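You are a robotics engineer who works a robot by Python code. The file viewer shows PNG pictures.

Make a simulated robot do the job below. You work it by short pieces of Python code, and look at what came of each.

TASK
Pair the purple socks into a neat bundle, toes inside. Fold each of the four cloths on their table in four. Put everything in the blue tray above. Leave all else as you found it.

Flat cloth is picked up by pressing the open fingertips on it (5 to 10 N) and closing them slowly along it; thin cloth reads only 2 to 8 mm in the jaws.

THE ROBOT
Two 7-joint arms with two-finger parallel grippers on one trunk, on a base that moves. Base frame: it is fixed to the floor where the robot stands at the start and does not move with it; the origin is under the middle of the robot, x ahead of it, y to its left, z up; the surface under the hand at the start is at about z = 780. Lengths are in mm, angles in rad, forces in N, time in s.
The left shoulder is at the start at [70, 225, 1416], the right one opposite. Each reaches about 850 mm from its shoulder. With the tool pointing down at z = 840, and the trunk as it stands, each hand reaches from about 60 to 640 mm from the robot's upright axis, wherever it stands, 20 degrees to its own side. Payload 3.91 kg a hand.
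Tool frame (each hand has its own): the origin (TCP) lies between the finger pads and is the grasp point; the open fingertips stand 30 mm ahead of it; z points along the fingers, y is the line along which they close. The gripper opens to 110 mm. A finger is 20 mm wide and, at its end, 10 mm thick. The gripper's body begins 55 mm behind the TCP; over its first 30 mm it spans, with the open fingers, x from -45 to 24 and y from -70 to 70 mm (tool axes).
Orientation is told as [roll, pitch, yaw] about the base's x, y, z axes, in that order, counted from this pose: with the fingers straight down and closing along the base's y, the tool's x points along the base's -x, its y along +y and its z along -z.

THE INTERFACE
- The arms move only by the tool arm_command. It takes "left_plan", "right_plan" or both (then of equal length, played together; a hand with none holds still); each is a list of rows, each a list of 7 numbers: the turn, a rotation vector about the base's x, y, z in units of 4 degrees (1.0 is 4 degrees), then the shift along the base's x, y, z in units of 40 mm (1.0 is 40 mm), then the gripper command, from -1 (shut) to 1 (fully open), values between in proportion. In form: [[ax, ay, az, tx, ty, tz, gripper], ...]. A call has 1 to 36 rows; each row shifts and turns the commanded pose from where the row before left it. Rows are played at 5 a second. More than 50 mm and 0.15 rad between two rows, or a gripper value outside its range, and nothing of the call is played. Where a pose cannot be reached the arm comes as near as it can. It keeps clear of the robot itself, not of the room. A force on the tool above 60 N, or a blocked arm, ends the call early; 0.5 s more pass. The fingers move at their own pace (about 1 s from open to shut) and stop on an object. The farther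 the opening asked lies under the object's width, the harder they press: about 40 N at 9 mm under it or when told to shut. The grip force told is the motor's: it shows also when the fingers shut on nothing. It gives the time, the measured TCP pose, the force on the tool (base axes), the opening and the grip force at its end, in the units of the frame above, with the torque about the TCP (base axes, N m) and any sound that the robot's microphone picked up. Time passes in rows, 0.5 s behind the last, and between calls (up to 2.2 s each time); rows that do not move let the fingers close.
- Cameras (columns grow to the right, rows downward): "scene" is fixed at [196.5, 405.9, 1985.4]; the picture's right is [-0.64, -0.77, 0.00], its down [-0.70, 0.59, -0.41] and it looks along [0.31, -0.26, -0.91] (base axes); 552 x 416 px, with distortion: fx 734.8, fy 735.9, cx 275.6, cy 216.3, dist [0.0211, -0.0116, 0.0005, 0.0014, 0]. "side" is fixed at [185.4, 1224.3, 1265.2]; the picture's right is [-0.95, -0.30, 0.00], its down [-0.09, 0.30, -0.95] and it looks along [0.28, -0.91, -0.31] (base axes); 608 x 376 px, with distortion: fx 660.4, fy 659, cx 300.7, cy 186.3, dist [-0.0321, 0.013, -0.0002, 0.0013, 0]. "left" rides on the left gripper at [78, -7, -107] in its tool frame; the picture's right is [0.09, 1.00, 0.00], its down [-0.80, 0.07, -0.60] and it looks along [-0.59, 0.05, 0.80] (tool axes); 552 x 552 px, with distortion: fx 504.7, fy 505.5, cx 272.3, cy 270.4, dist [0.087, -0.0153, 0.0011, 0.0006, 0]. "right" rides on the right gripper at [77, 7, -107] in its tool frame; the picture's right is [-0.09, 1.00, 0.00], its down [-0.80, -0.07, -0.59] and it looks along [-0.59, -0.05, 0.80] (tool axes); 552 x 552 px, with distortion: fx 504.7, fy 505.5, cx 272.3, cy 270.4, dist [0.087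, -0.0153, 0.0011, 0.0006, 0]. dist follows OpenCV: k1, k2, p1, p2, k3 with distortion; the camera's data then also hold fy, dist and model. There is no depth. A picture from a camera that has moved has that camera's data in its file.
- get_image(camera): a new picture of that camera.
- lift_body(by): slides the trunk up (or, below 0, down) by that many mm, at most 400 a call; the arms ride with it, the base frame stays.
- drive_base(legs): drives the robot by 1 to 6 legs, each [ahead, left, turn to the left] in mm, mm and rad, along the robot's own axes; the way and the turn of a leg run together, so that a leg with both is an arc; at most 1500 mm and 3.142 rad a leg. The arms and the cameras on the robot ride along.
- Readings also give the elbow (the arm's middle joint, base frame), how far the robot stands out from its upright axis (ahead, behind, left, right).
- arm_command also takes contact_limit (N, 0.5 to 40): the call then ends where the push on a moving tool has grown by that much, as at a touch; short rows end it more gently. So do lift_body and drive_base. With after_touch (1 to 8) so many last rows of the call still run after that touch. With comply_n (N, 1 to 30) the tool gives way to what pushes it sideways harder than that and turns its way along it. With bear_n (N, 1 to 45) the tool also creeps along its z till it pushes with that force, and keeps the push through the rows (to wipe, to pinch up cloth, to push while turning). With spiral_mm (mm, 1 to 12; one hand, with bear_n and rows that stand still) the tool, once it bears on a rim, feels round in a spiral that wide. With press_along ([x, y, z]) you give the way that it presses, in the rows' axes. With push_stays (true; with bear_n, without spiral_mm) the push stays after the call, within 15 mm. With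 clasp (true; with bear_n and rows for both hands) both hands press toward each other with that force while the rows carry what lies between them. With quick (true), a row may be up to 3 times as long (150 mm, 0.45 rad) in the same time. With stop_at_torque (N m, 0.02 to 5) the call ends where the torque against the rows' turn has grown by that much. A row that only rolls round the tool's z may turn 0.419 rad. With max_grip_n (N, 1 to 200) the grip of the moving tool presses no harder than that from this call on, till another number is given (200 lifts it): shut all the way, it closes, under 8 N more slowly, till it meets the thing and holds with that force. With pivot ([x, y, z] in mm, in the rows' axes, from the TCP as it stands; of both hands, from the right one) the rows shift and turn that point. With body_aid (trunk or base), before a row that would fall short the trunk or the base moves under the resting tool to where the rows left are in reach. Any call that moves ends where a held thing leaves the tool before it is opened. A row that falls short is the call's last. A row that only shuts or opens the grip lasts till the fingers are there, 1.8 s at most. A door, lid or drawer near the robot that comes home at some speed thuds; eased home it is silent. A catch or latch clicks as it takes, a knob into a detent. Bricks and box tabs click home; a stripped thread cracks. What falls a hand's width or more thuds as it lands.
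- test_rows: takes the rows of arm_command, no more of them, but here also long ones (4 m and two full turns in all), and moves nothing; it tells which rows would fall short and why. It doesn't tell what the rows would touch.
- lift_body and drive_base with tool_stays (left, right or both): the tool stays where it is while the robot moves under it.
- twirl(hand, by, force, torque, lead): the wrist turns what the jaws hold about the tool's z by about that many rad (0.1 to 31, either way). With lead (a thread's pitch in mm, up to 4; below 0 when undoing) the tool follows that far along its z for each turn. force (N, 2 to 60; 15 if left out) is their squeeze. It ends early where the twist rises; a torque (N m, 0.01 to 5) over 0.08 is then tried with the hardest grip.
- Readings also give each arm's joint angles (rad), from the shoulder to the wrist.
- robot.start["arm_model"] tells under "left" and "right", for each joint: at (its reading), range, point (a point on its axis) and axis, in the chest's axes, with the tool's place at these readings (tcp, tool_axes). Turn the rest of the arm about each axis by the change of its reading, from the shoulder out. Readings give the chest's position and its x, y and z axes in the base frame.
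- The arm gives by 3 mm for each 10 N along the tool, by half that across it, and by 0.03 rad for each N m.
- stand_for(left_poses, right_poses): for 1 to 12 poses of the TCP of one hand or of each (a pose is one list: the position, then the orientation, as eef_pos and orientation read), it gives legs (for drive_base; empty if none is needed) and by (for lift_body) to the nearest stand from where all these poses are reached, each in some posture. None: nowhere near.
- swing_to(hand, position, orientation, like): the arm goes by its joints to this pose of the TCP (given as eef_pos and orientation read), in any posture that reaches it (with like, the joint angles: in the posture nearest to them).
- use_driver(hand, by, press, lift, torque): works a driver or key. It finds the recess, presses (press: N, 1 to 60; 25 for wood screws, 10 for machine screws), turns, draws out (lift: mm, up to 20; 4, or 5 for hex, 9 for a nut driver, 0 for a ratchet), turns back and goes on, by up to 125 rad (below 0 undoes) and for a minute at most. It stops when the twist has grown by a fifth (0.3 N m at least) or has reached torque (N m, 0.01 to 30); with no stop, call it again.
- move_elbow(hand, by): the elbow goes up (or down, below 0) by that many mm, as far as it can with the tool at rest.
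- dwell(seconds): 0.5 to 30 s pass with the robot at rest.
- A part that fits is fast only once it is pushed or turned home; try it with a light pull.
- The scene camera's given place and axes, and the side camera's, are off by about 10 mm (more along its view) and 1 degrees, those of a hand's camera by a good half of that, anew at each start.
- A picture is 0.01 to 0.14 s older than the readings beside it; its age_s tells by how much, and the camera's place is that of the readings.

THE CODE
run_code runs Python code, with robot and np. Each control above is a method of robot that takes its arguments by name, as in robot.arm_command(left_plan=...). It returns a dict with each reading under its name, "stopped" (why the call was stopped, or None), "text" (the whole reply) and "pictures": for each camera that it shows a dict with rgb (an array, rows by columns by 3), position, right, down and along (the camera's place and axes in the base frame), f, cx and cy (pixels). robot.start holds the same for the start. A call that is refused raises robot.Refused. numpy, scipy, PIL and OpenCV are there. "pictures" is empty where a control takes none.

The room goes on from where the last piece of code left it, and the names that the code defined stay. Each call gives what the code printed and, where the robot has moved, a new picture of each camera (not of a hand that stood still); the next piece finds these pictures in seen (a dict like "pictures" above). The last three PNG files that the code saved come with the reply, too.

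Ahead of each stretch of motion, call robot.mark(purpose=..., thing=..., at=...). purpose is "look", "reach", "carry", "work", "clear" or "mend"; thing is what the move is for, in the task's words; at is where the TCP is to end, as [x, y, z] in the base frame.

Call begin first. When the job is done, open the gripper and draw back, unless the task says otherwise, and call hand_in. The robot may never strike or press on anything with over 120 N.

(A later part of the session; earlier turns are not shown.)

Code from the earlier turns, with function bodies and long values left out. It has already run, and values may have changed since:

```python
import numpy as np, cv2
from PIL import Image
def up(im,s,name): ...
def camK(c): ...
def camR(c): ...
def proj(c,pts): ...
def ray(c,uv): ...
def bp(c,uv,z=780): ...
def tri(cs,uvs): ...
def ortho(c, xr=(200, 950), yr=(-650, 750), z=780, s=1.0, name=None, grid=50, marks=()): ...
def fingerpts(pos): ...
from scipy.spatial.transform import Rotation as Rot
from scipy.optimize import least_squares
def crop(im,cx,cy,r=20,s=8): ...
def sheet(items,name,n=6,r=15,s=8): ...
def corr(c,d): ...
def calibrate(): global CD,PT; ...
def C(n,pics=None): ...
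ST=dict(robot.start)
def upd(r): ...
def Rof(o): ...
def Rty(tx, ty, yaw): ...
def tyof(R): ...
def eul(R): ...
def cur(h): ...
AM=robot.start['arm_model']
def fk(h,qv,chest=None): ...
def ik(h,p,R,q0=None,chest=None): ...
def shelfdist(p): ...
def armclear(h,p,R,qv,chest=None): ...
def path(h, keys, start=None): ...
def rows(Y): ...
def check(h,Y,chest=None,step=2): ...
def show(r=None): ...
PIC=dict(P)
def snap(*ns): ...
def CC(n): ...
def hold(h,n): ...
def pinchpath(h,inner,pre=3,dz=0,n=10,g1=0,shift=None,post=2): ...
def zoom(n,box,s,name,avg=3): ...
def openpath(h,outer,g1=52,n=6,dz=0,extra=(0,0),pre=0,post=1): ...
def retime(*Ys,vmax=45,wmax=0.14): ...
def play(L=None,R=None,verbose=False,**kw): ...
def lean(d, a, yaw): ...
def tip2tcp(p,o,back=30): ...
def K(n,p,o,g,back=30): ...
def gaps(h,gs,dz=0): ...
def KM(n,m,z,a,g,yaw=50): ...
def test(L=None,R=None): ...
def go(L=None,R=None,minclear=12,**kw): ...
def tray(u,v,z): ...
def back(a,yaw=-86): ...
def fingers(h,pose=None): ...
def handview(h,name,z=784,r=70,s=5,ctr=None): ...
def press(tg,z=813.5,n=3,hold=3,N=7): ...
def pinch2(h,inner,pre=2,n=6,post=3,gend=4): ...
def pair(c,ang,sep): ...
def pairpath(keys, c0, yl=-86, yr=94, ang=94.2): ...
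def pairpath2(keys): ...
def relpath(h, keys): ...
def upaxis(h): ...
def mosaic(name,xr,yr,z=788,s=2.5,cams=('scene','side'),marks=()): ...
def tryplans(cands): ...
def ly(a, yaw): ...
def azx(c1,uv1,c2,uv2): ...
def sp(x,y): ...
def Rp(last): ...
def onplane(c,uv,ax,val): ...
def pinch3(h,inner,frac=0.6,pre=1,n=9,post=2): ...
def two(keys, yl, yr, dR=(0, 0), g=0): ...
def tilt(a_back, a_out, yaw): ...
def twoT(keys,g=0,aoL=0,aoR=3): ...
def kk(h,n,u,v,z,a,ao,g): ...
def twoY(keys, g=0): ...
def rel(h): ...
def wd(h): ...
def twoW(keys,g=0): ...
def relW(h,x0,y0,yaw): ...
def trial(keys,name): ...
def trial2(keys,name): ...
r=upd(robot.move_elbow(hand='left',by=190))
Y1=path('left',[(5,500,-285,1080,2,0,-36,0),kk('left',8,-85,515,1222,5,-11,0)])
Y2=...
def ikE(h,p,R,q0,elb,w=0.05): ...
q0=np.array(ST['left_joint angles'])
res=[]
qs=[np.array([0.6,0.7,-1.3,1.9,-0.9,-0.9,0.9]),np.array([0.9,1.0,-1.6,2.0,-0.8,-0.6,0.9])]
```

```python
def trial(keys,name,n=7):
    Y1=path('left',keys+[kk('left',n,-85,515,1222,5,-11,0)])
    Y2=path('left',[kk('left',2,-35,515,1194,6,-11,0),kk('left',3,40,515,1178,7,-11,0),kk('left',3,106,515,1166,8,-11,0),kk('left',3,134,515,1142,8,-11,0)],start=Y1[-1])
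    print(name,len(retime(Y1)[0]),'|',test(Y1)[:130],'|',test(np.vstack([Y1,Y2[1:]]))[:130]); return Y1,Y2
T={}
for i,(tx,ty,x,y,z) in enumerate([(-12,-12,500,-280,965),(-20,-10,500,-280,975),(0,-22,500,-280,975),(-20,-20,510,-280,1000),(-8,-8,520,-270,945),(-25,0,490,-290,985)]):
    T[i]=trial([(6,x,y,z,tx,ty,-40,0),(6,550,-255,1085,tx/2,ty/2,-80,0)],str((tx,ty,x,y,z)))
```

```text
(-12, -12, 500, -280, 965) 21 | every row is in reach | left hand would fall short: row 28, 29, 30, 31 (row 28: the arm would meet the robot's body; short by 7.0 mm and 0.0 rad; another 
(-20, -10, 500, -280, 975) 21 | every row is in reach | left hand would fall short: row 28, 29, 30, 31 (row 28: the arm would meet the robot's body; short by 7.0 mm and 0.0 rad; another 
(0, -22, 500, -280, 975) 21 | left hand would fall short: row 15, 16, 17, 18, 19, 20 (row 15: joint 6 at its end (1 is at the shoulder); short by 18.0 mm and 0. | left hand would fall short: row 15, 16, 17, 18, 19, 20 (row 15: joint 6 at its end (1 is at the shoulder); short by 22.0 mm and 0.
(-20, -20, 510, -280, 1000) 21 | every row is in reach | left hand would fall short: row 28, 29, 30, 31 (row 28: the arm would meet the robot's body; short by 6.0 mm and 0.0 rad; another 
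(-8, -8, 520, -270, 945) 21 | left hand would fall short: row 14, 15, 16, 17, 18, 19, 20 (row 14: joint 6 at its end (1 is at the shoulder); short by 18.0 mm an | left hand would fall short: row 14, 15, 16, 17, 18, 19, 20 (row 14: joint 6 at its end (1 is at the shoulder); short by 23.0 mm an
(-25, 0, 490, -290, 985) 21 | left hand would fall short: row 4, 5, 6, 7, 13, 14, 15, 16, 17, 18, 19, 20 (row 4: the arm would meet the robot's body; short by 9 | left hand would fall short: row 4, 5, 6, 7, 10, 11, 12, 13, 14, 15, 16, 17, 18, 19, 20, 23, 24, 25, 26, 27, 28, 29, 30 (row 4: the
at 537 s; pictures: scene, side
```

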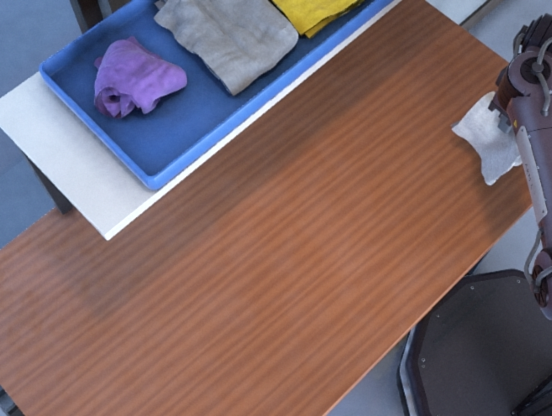

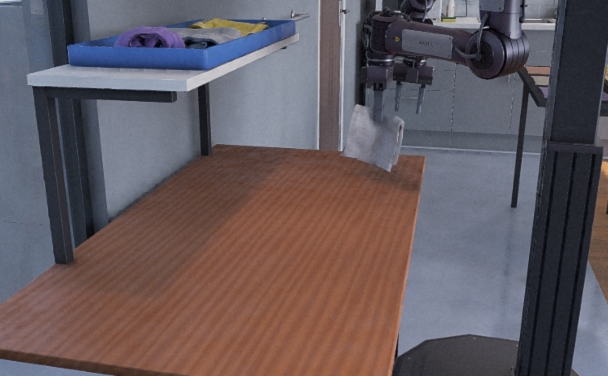

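```python
def kw(n,u,v,z,a,ao,yaw,g=0): return K(n,tray(u,v,z),tilt(a,ao,yaw),g)
for v,ao,yaw,a in ((515,-5,-94,5),(515,0,-99,4),(510,-3,-96,3)):
    Y1=path('left',[(6,500,-280,968,-15,-14,-40,0),(6,550,-255,1085,-7,-7,-80,0),kw(7,-85,v,1222,5,ao,yaw)])
    Y2=path('left',[kw(2,-35,v,1194,5,ao,yaw),kw(3,40,v,1178,a,ao,yaw),kw(3,106,v,1166,a,ao,yaw),kw(3,134,v,1142,a,ao,yaw),kw(2,150,v,1140,a,ao,yaw)],start=Y1[-1])
    print((v,ao,yaw,a),'|',test(Y1)[:130],'|',test(np.vstack([Y1,Y2[1:]]))[:200])
```

```text
(515, -5, -94, 5) | every row is in reach | left hand would fall short: row 30, 31, 32, 33 (row 30: joint 3 at its end (1 is at the shoulder); short by 14.0 mm and 0.0 rad; another posture of the arm reaches the last pose; with body_aid the rob
(515, 0, -99, 4) | every row is in reach | left hand would fall short: row 31, 32, 33 (row 31: joint 3 at its end (1 is at the shoulder); short by 7.0 mm and 0.0 rad; another posture of the arm reaches the last pose; with body_aid the robot lo
(510, -3, -96, 3) | every row is in reach | left hand would fall short: row 30, 31, 32, 33 (row 30: joint 3 at its end (1 is at the shoulder); short by 14.0 mm and 0.0 rad; another posture of the arm reaches the last pose; with body_aid the rob
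at 537 s; pictures: scene, side
```

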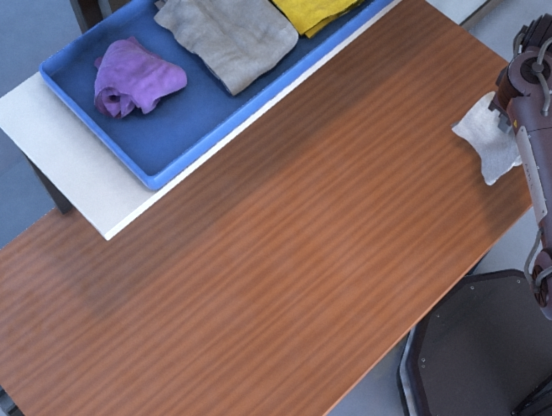

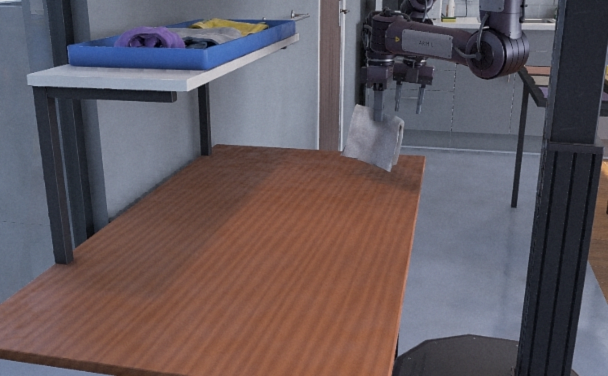

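```python
v,ao,yaw,a=512,0,-99,7
Y1=path('left',[(6,500,-280,968,-15,-14,-40,0),(6,550,-255,1085,-7,-7,-80,0),kw(7,-85,v,1222,5,ao,yaw)])
Y2=path('left',[kw(2,-35,v,1194,5,ao,yaw),kw(3,40,v,1178,5,ao,yaw),kw(3,106,v,1166,6,ao,yaw),kw(3,134,v,1142,a,ao,yaw),kw(2,150,v,1140,a+1,ao,yaw)],start=Y1[-1])
t=test(np.vstack([Y1,Y2[1:]])); print(t)
assert 'every row is in reach' in test(Y1)
robot.mark(purpose='carry',thing='white cloth',at=[float(x) for x in Y1[-1][:3]])
r=play(Y1,None); show(); print(ST['left_joint angles'])
zoom('side',(250,0,420,110),6,'b.png'); snap('left')
Image.fromarray(PIC['left']['rgb']).resize((1104,1104),Image.BICUBIC).save('a.png')
```

```text
every row is in reach
left [ 583.4 -267.9 1252.1    0.8   -4.7  -98.8] gap 3.5 grip 22.5 F [0.5, -1.7, -2.7] elbow [470.0, 5.0, 1544.0]
right [ 416.7 -570.4  919.3    0.6   -5.1   94.1] gap 46.4 grip 0.0 F [0.2, -0.5, 1.4] elbow [265.0, -788.0, 1341.0]
t 542.4 stopped None base [132.0, -281.7, 0.002] chest [138.3, -281.8, 1418.1]
[2.026, 0.264, -1.773, 1.751, -1.417, 0.332, 1.318]
at 543 s; pictures: scene, left, side, b.png, a.png
```

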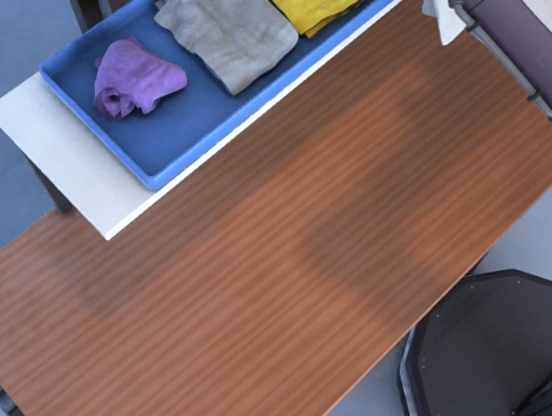

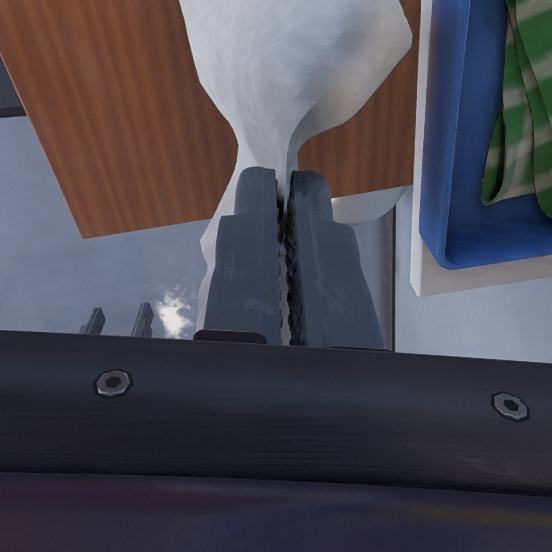

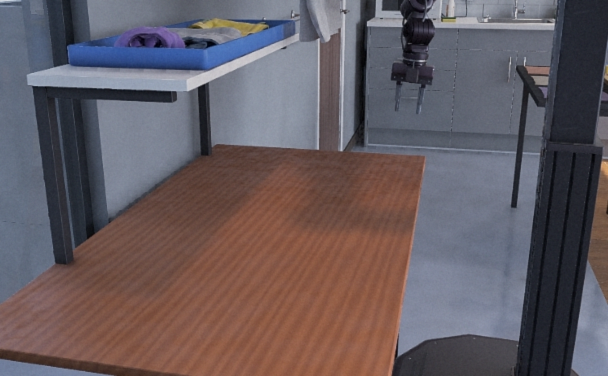

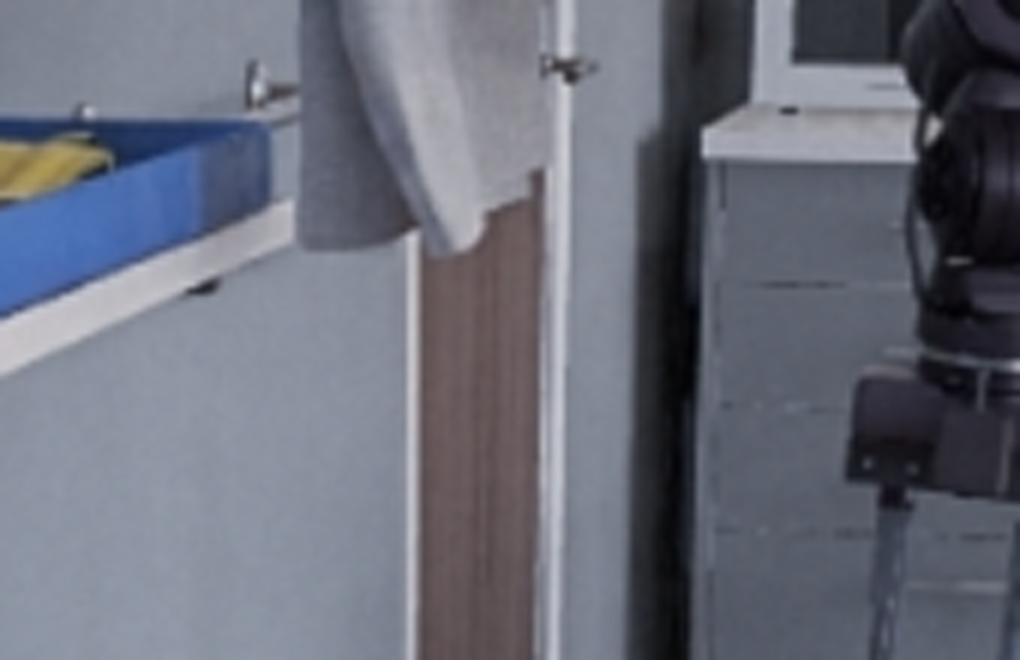

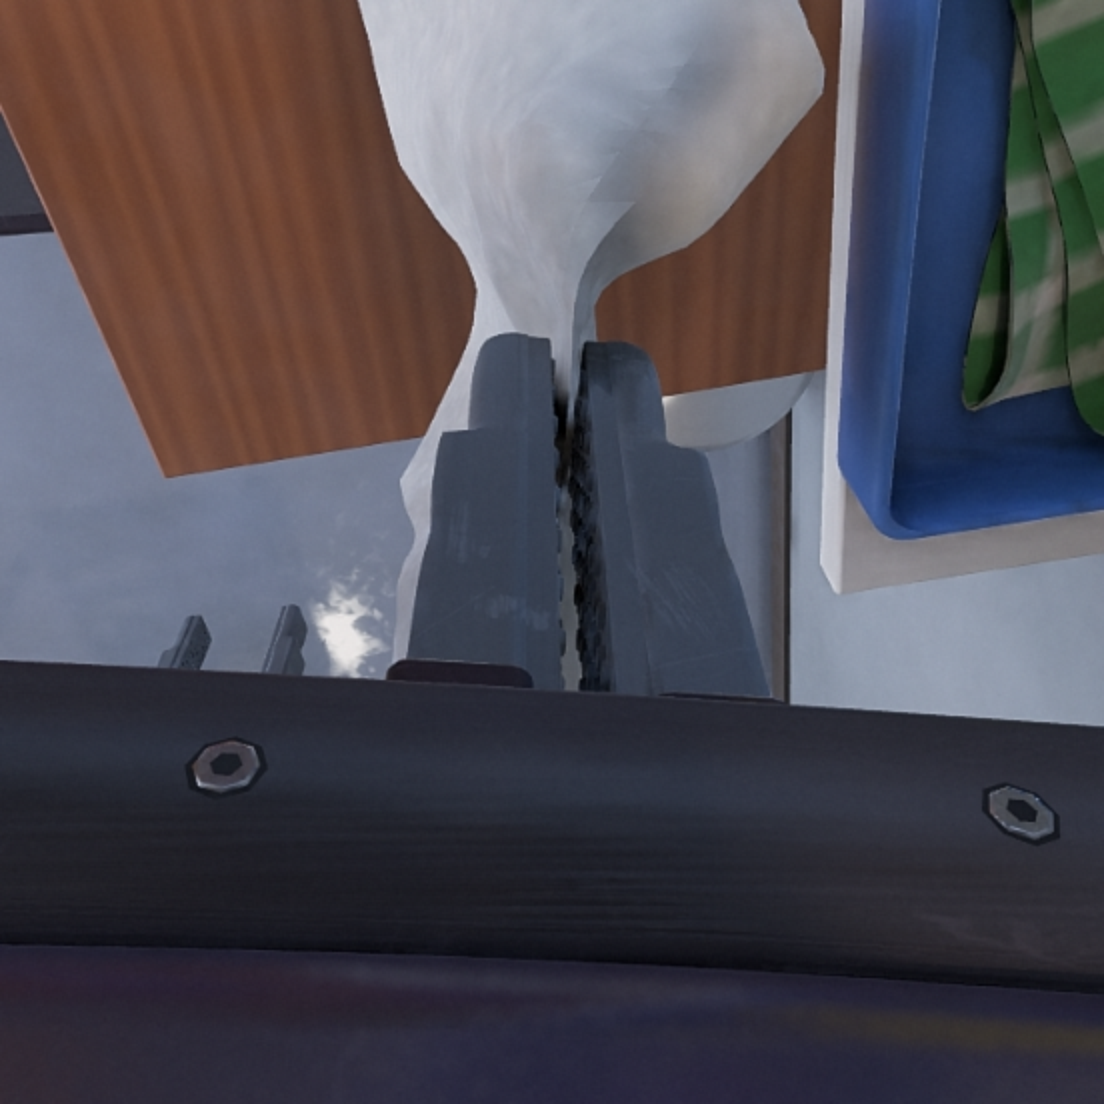

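```python
v=507
Y2=path('left',[kw(3,-35,v+2,1194,5,0,-99),kw(4,40,v,1178,5,0,-99),kw(4,106,v,1168,6,0,-99),kw(3,132,v,1150,7,0,-99),kw(1,133,v,1148,7,0,-99)])
robot.mark(purpose='carry',thing='white cloth',at=[float(x) for x in Y2[-1][:3]])
t=test(Y2); print(t); assert 'every row is in reach' in t
r=play(Y2,None); show()
zoom('side',(150,0,320,60),7,'b.png',avg=4); snap('left')
Image.fromarray(PIC['left']['rgb']).resize((1104,1104),Image.BICUBIC).save('a.png')
```

```text
every row is in reach
left [ 798.7 -245.8 1178.2    0.2   -7.   -99.6] gap 3.5 grip 23.6 F [-0.2, -0.1, 1.3] elbow [492.0, -118.0, 1474.0]
right [ 416.8 -570.2  919.3    0.6   -5.1   94.1] gap 46.4 grip 0.0 F [1.4, -0.3, 1.5] elbow [265.0, -789.0, 1341.0]
t 546.7 stopped None base [132.0, -281.7, 0.002] chest [139.4, -282.0, 1418.0]
at 547 s; pictures: scene, left, side, b.png, a.png
```

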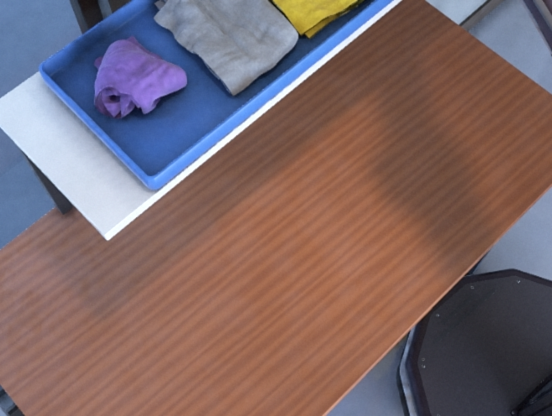

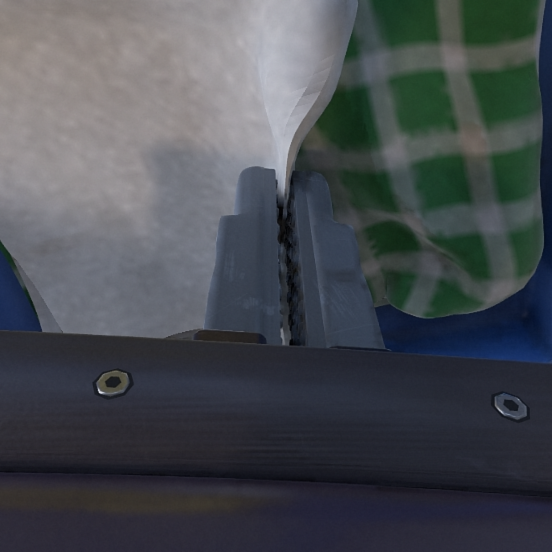

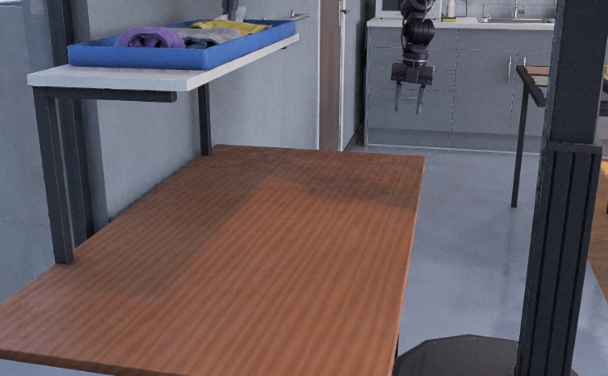

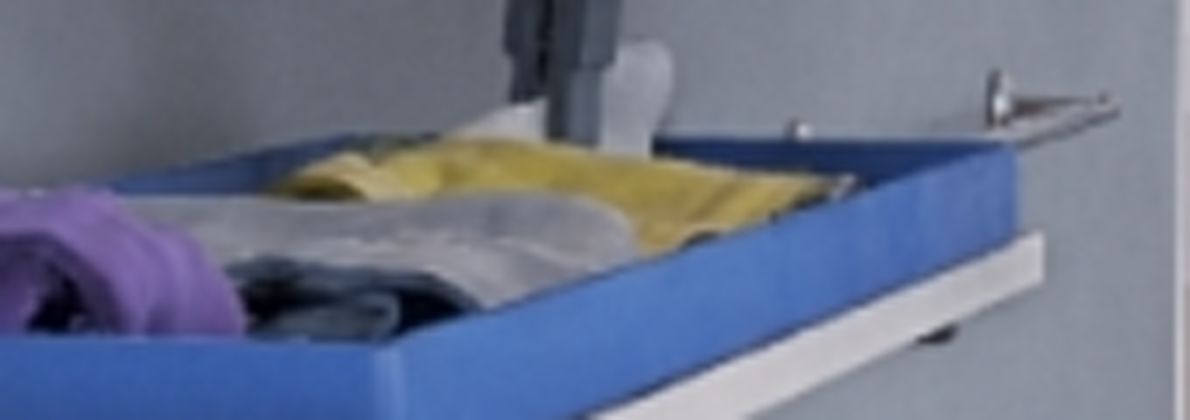

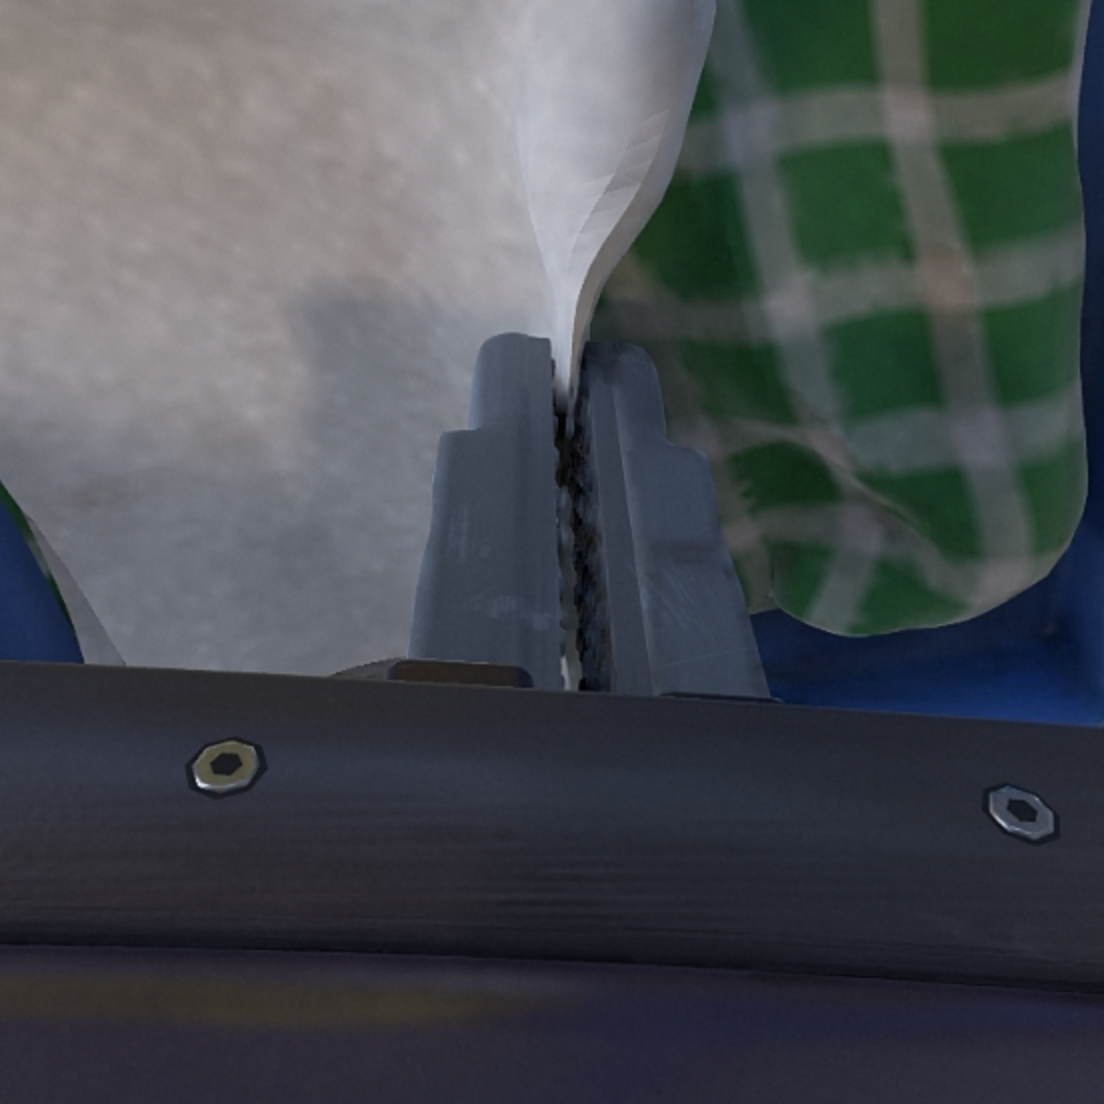

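```python
Y=path('left',[kw(2,138,v,1145,7,0,-99),kw(1,139,v,1145,7,0,-99,9),kw(2,147,v,1147,8,0,-99,24),kw(4,174,v,1155,14,0,-99,24),kw(3,177,v,1195,15,0,-99,24)])
t=test(Y); print(t); check('left',Y); assert 'every row is in reach' in t
robot.mark(purpose='clear',thing='white cloth',at=[float(x) for x in Y[-1][:3]])
r=play(Y,None,max_grip_n=200); show()
zoom('side',(150,0,320,60),7,'b.png',avg=4); snap('left')
Image.fromarray(PIC['left']['rgb']).resize((1104,1104),Image.BICUBIC).save('a.png')
```

```text
every row is in reach
left ik err max 0.0 shelf clearance [78, 78, 80, 86, 86, 95, 127, 127] q [ 1.82 -0.25 -2.43  0.47 -1.09  0.73  0.74]
left [ 840.  -243.6 1223.8    1.2  -14.7  -98.8] gap 24.6 grip 0.1 F [0.9, 0.4, -0.3] elbow [486.0, -140.0, 1476.0]
right [ 416.8 -570.2  919.3    0.6   -5.1   94.1] gap 46.4 grip 0.1 F [1.3, 0.2, 1.5] elbow [265.0, -789.0, 1341.0]
t 550.2 stopped None base [132.0, -281.7, 0.002] chest [139.5, -282.2, 1418.1]
at 550 s; pictures: scene, left, side, b.png, a.png
```

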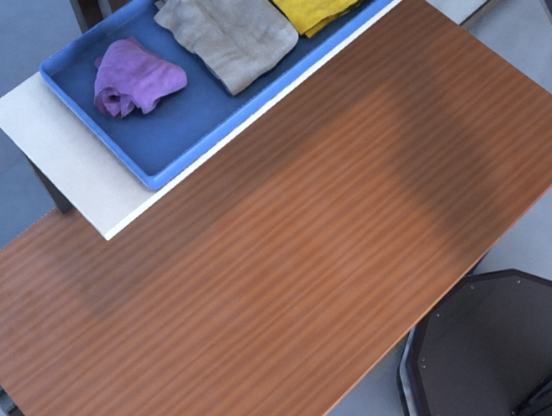

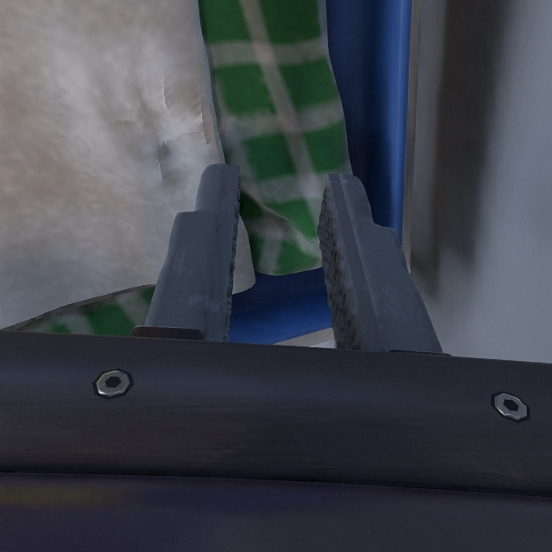

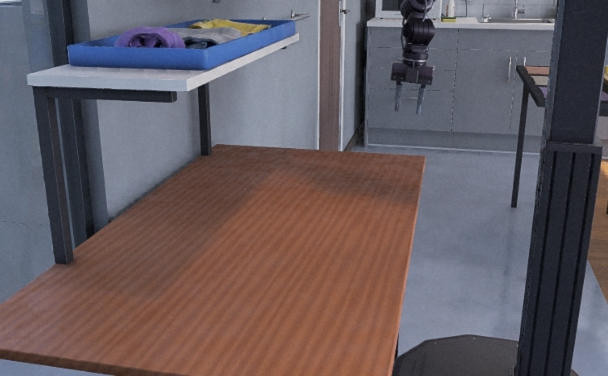

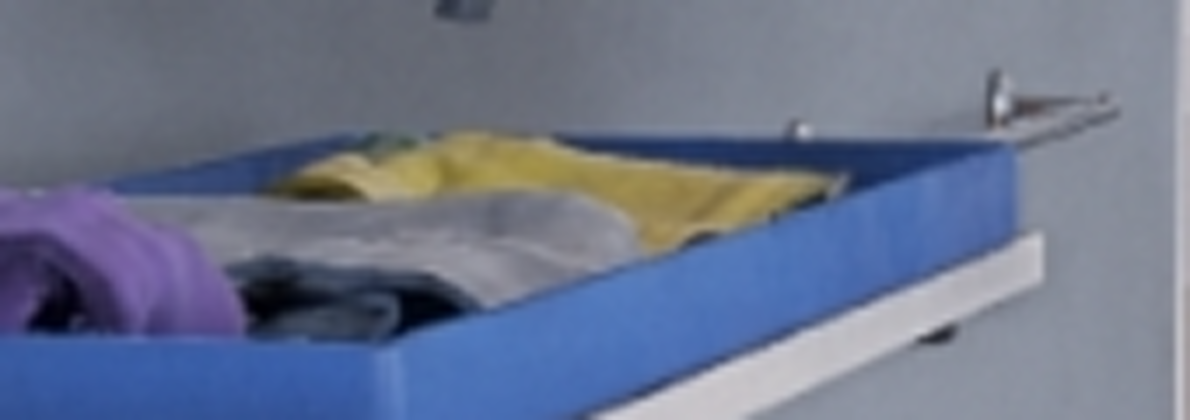

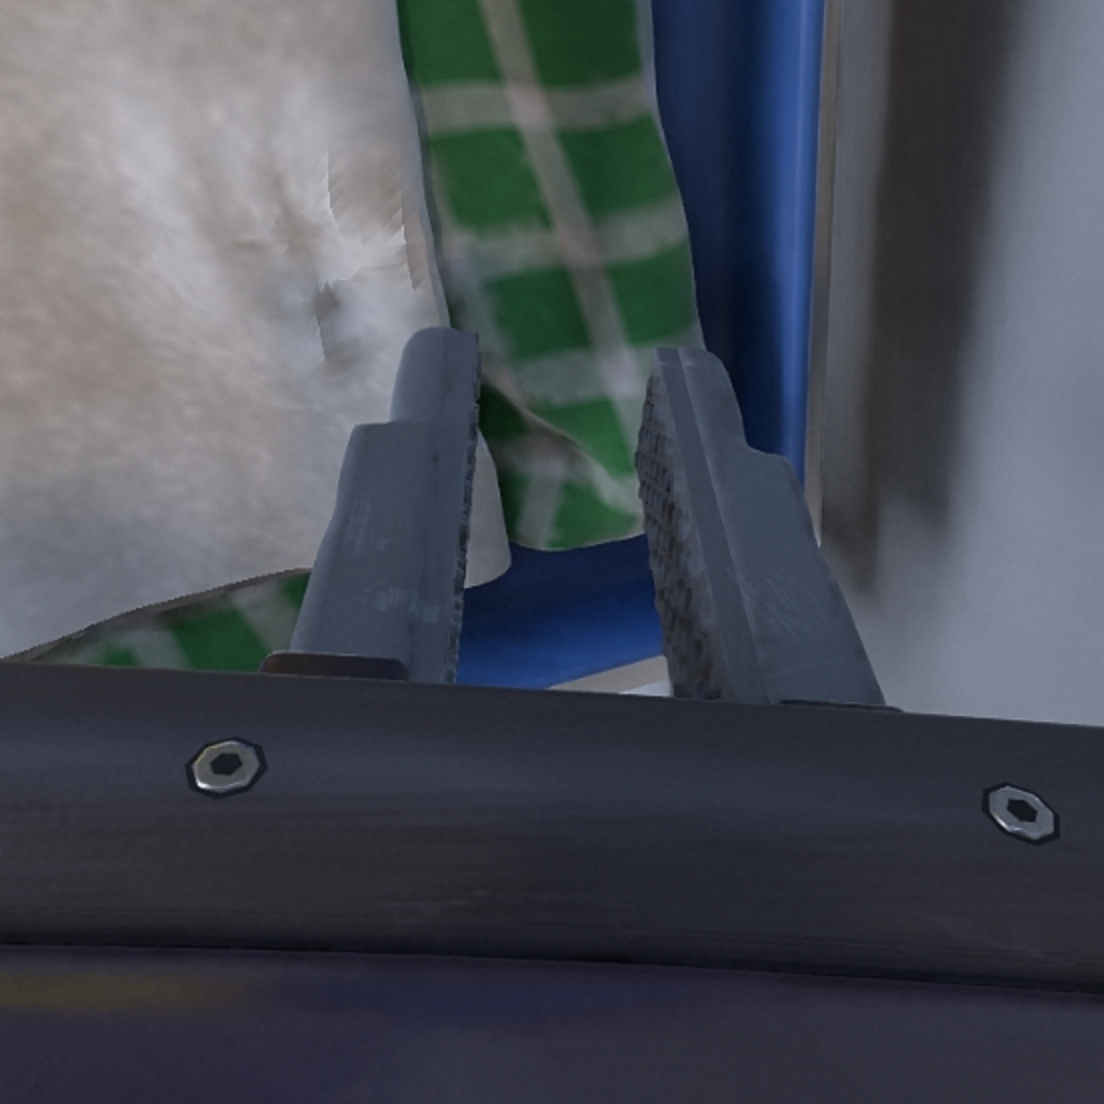

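```python
Y=path('left',[kw(4,130,497,1245,18,0,-95,60),kw(6,10,480,1305,28,0,-86,110)])
sr=cur('right'); YR=path('right',[(10,*sr[:6],110)])
t=test(Y,YR); print(t); assert 'every row is in reach' in t
robot.mark(purpose='clear',thing='white cloth',at=[float(x) for x in Y[-1][:3]])
r=play(Y,YR); show()
zoom('left',(0,0,552,400),2.2,'a.png',avg=3)
ortho(CC('left'),xr=(640,920),yr=(-380,-100),z=1132,s=3.4,name='b.png',grid=20)
```

```text
every row is in reach
left [ 664.1 -229.3 1331.4    2.1  -28.2  -86.2] gap 110.0 grip 0.1 F [0.8, 0.0, 0.1] elbow [414.0, 20.0, 1618.0]
right [ 416.1 -570.3  919.6    0.3   -4.6   94.1] gap 109.6 grip 0.2 F [-0.6, -1.0, 1.0] elbow [267.0, -788.0, 1340.0]
t 553.3 stopped None base [132.0, -281.7, 0.002] chest [138.2, -281.6, 1417.4]
at 553 s; pictures: scene, right, left, side, a.png, b.png
```

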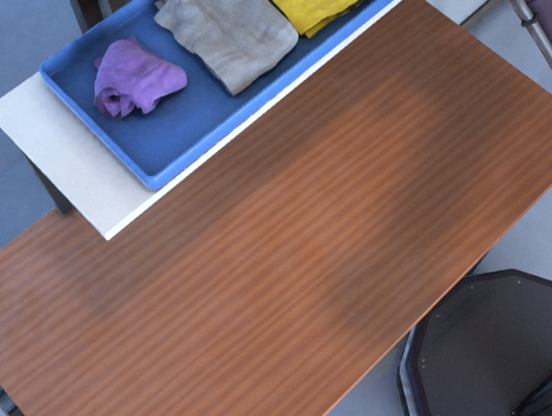

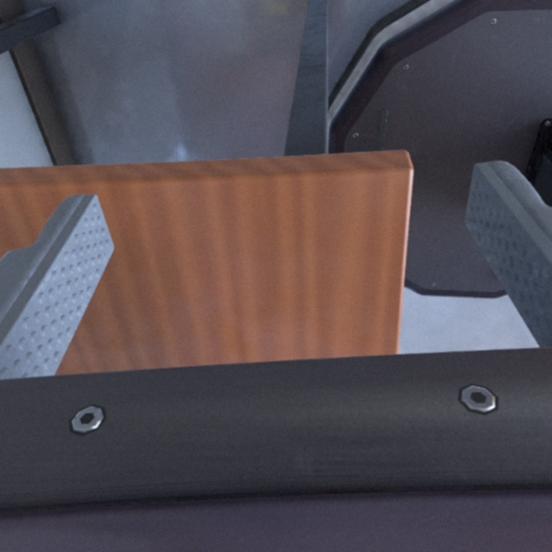

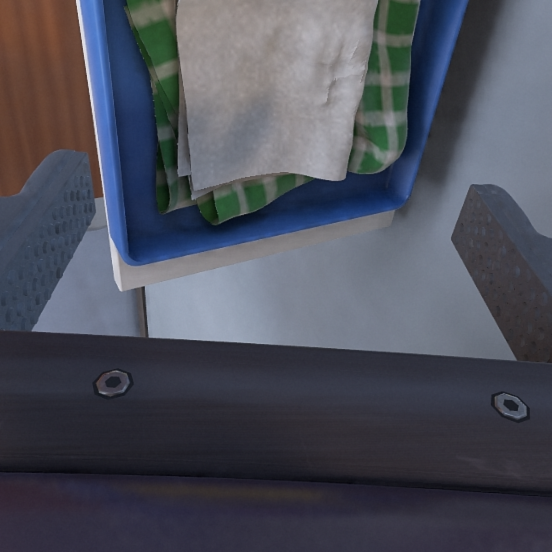

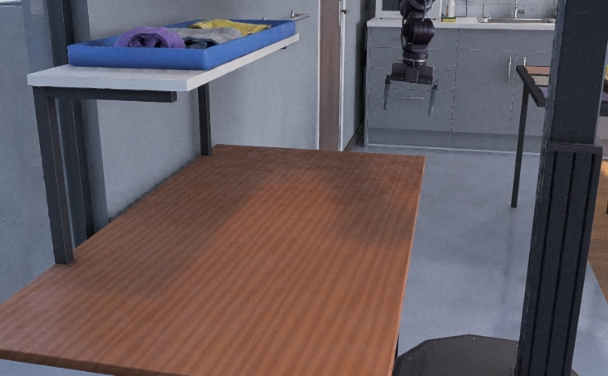

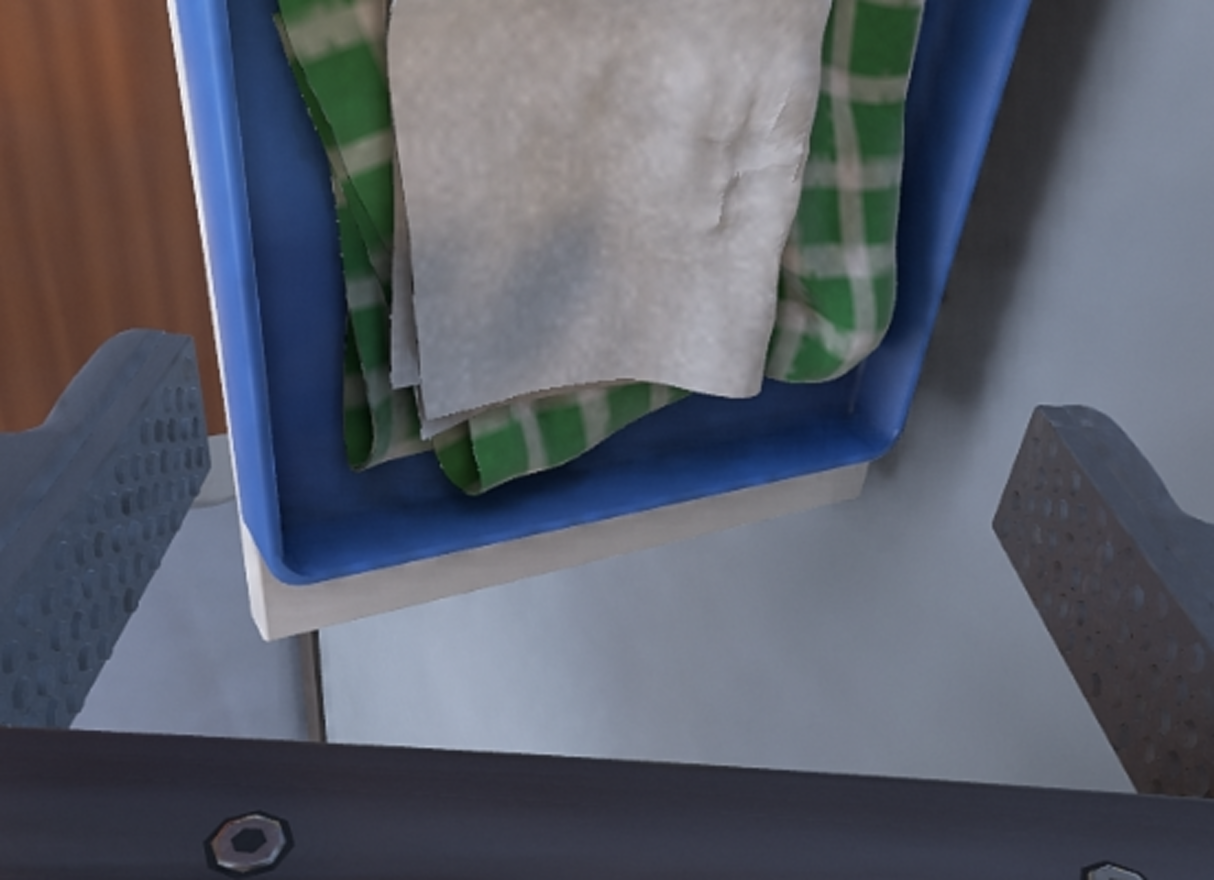

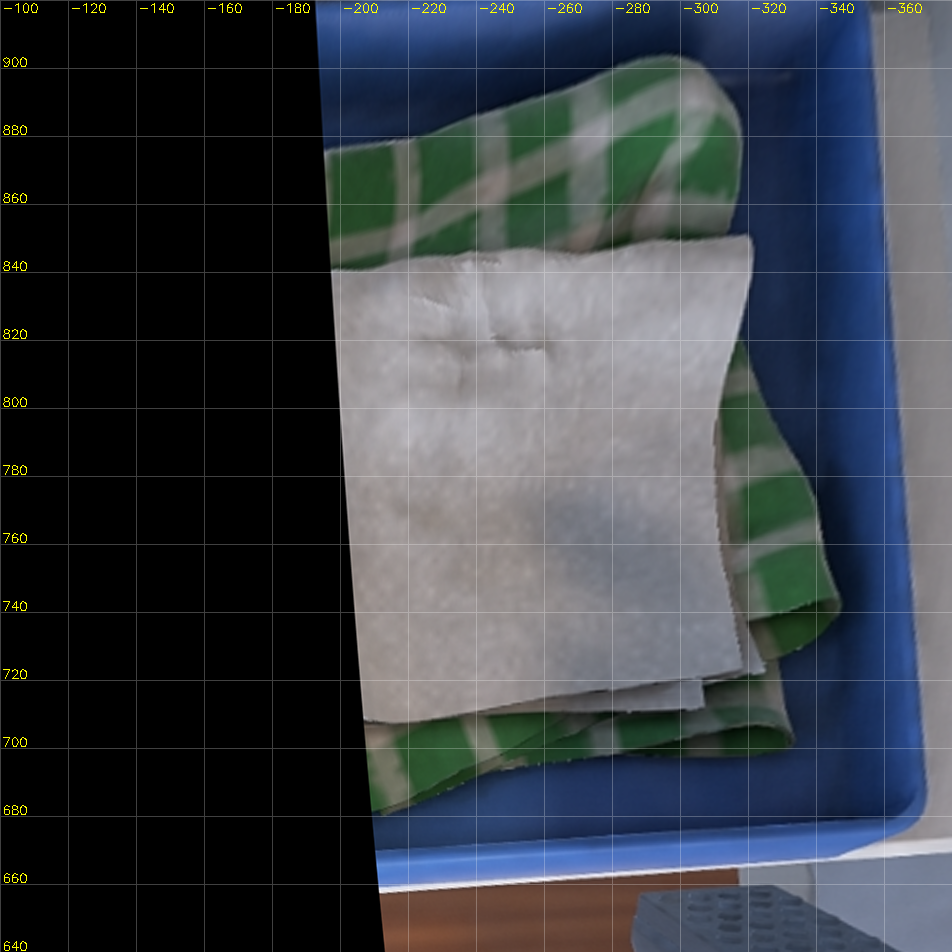

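```python
Y=path('left',[kw(6,-70,335,1315,35,0,-86,110)])
t=test(Y); print(t); assert 'every row is in reach' in t
robot.mark(purpose='clear',thing='white cloth',at=[float(x) for x in Y[-1][:3]])
r=play(Y,None); show()
zoom('left',(0,0,552,400),2.2,'a.png',avg=3)
ortho(CC('left'),xr=(620,920),yr=(-380,-20),z=1134,s=3.0,name='b.png',grid=20)
zoom('scene',(0,0,420,220),2.8,'c.png',avg=4)
```

```text
every row is in reach
left [ 571.1  -90.3 1339.4    2.6  -34.7  -85.6] gap 110.0 grip 0.0 F [-0.4, 0.0, -0.4] elbow [318.0, 167.0, 1586.0]
right [ 416.8 -570.2  919.5    0.3   -4.6   94.1] gap 109.6 grip 0.0 F [-1.1, 1.1, 1.0] elbow [267.0, -788.0, 1340.0]
t 555.1 stopped None base [132.0, -281.7, 0.002] chest [137.8, -280.7, 1417.6]
at 555 s; pictures: scene, left, side, a.png, b.png, c.png
```

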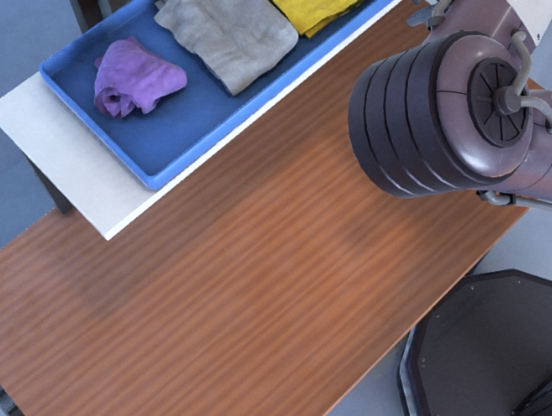

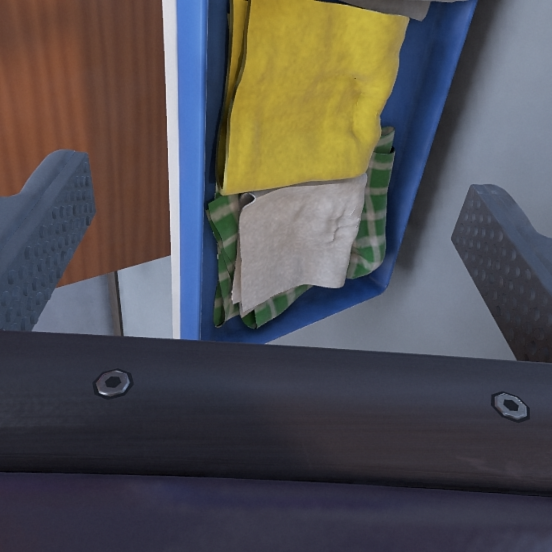

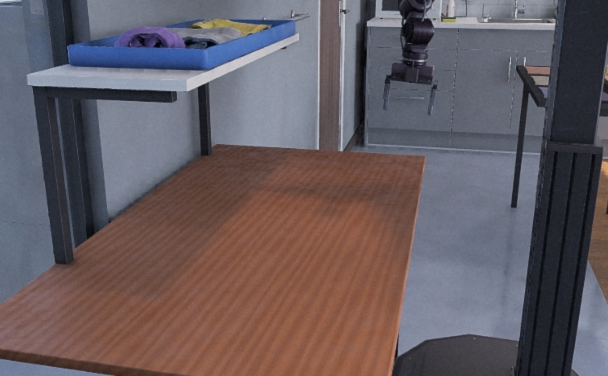

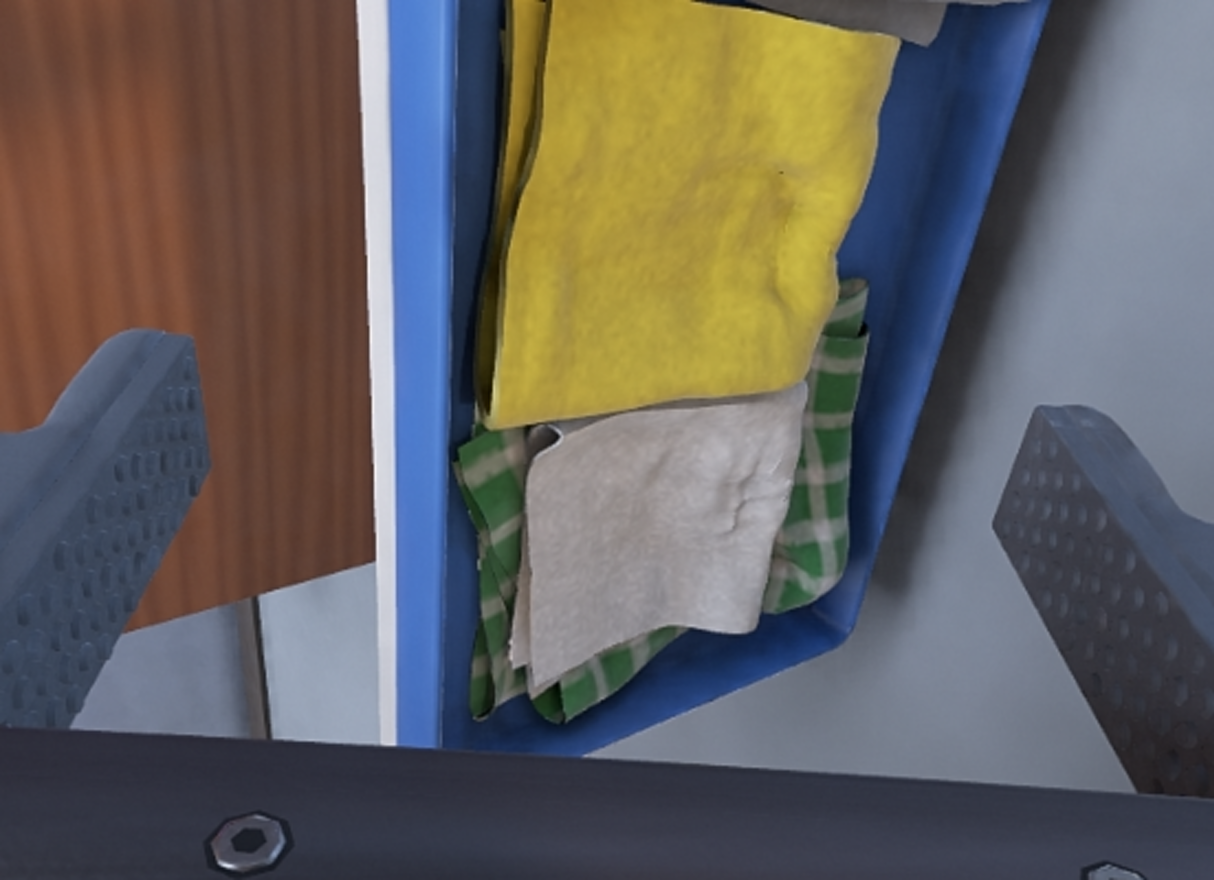

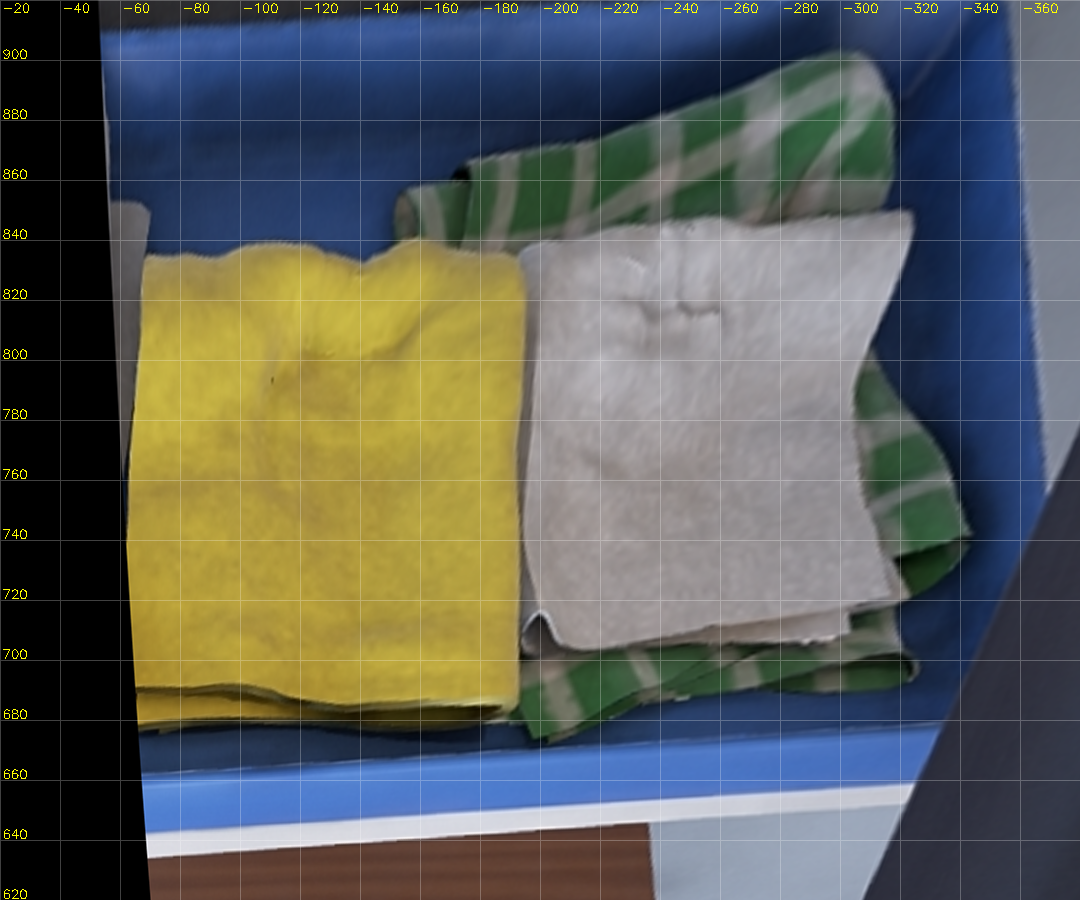

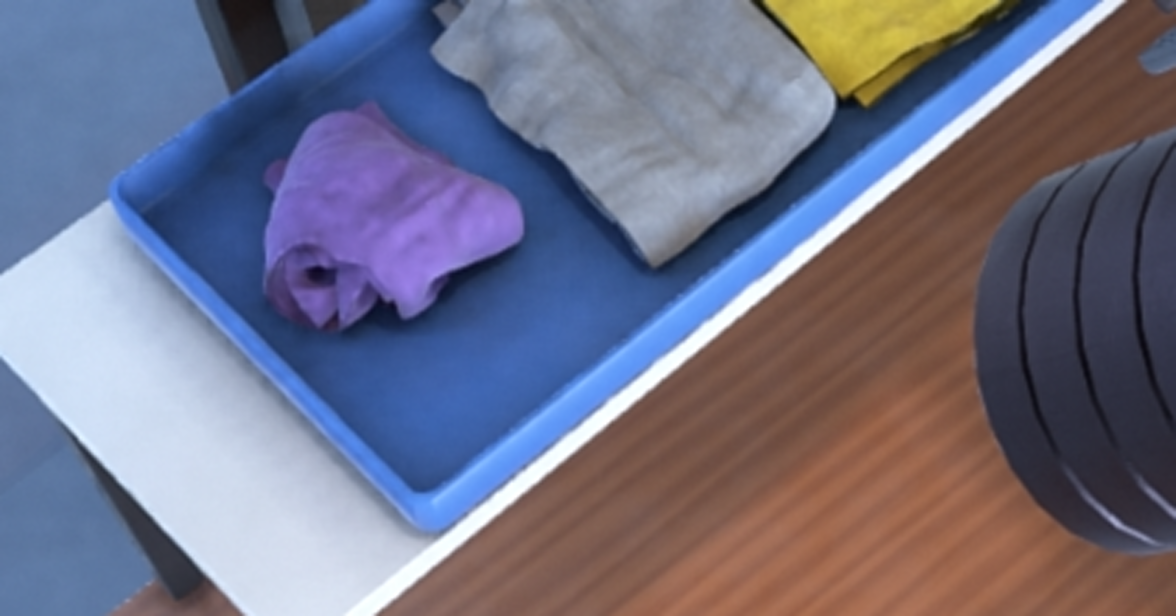

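Request:
hand_in()

```text
Handed in.
```

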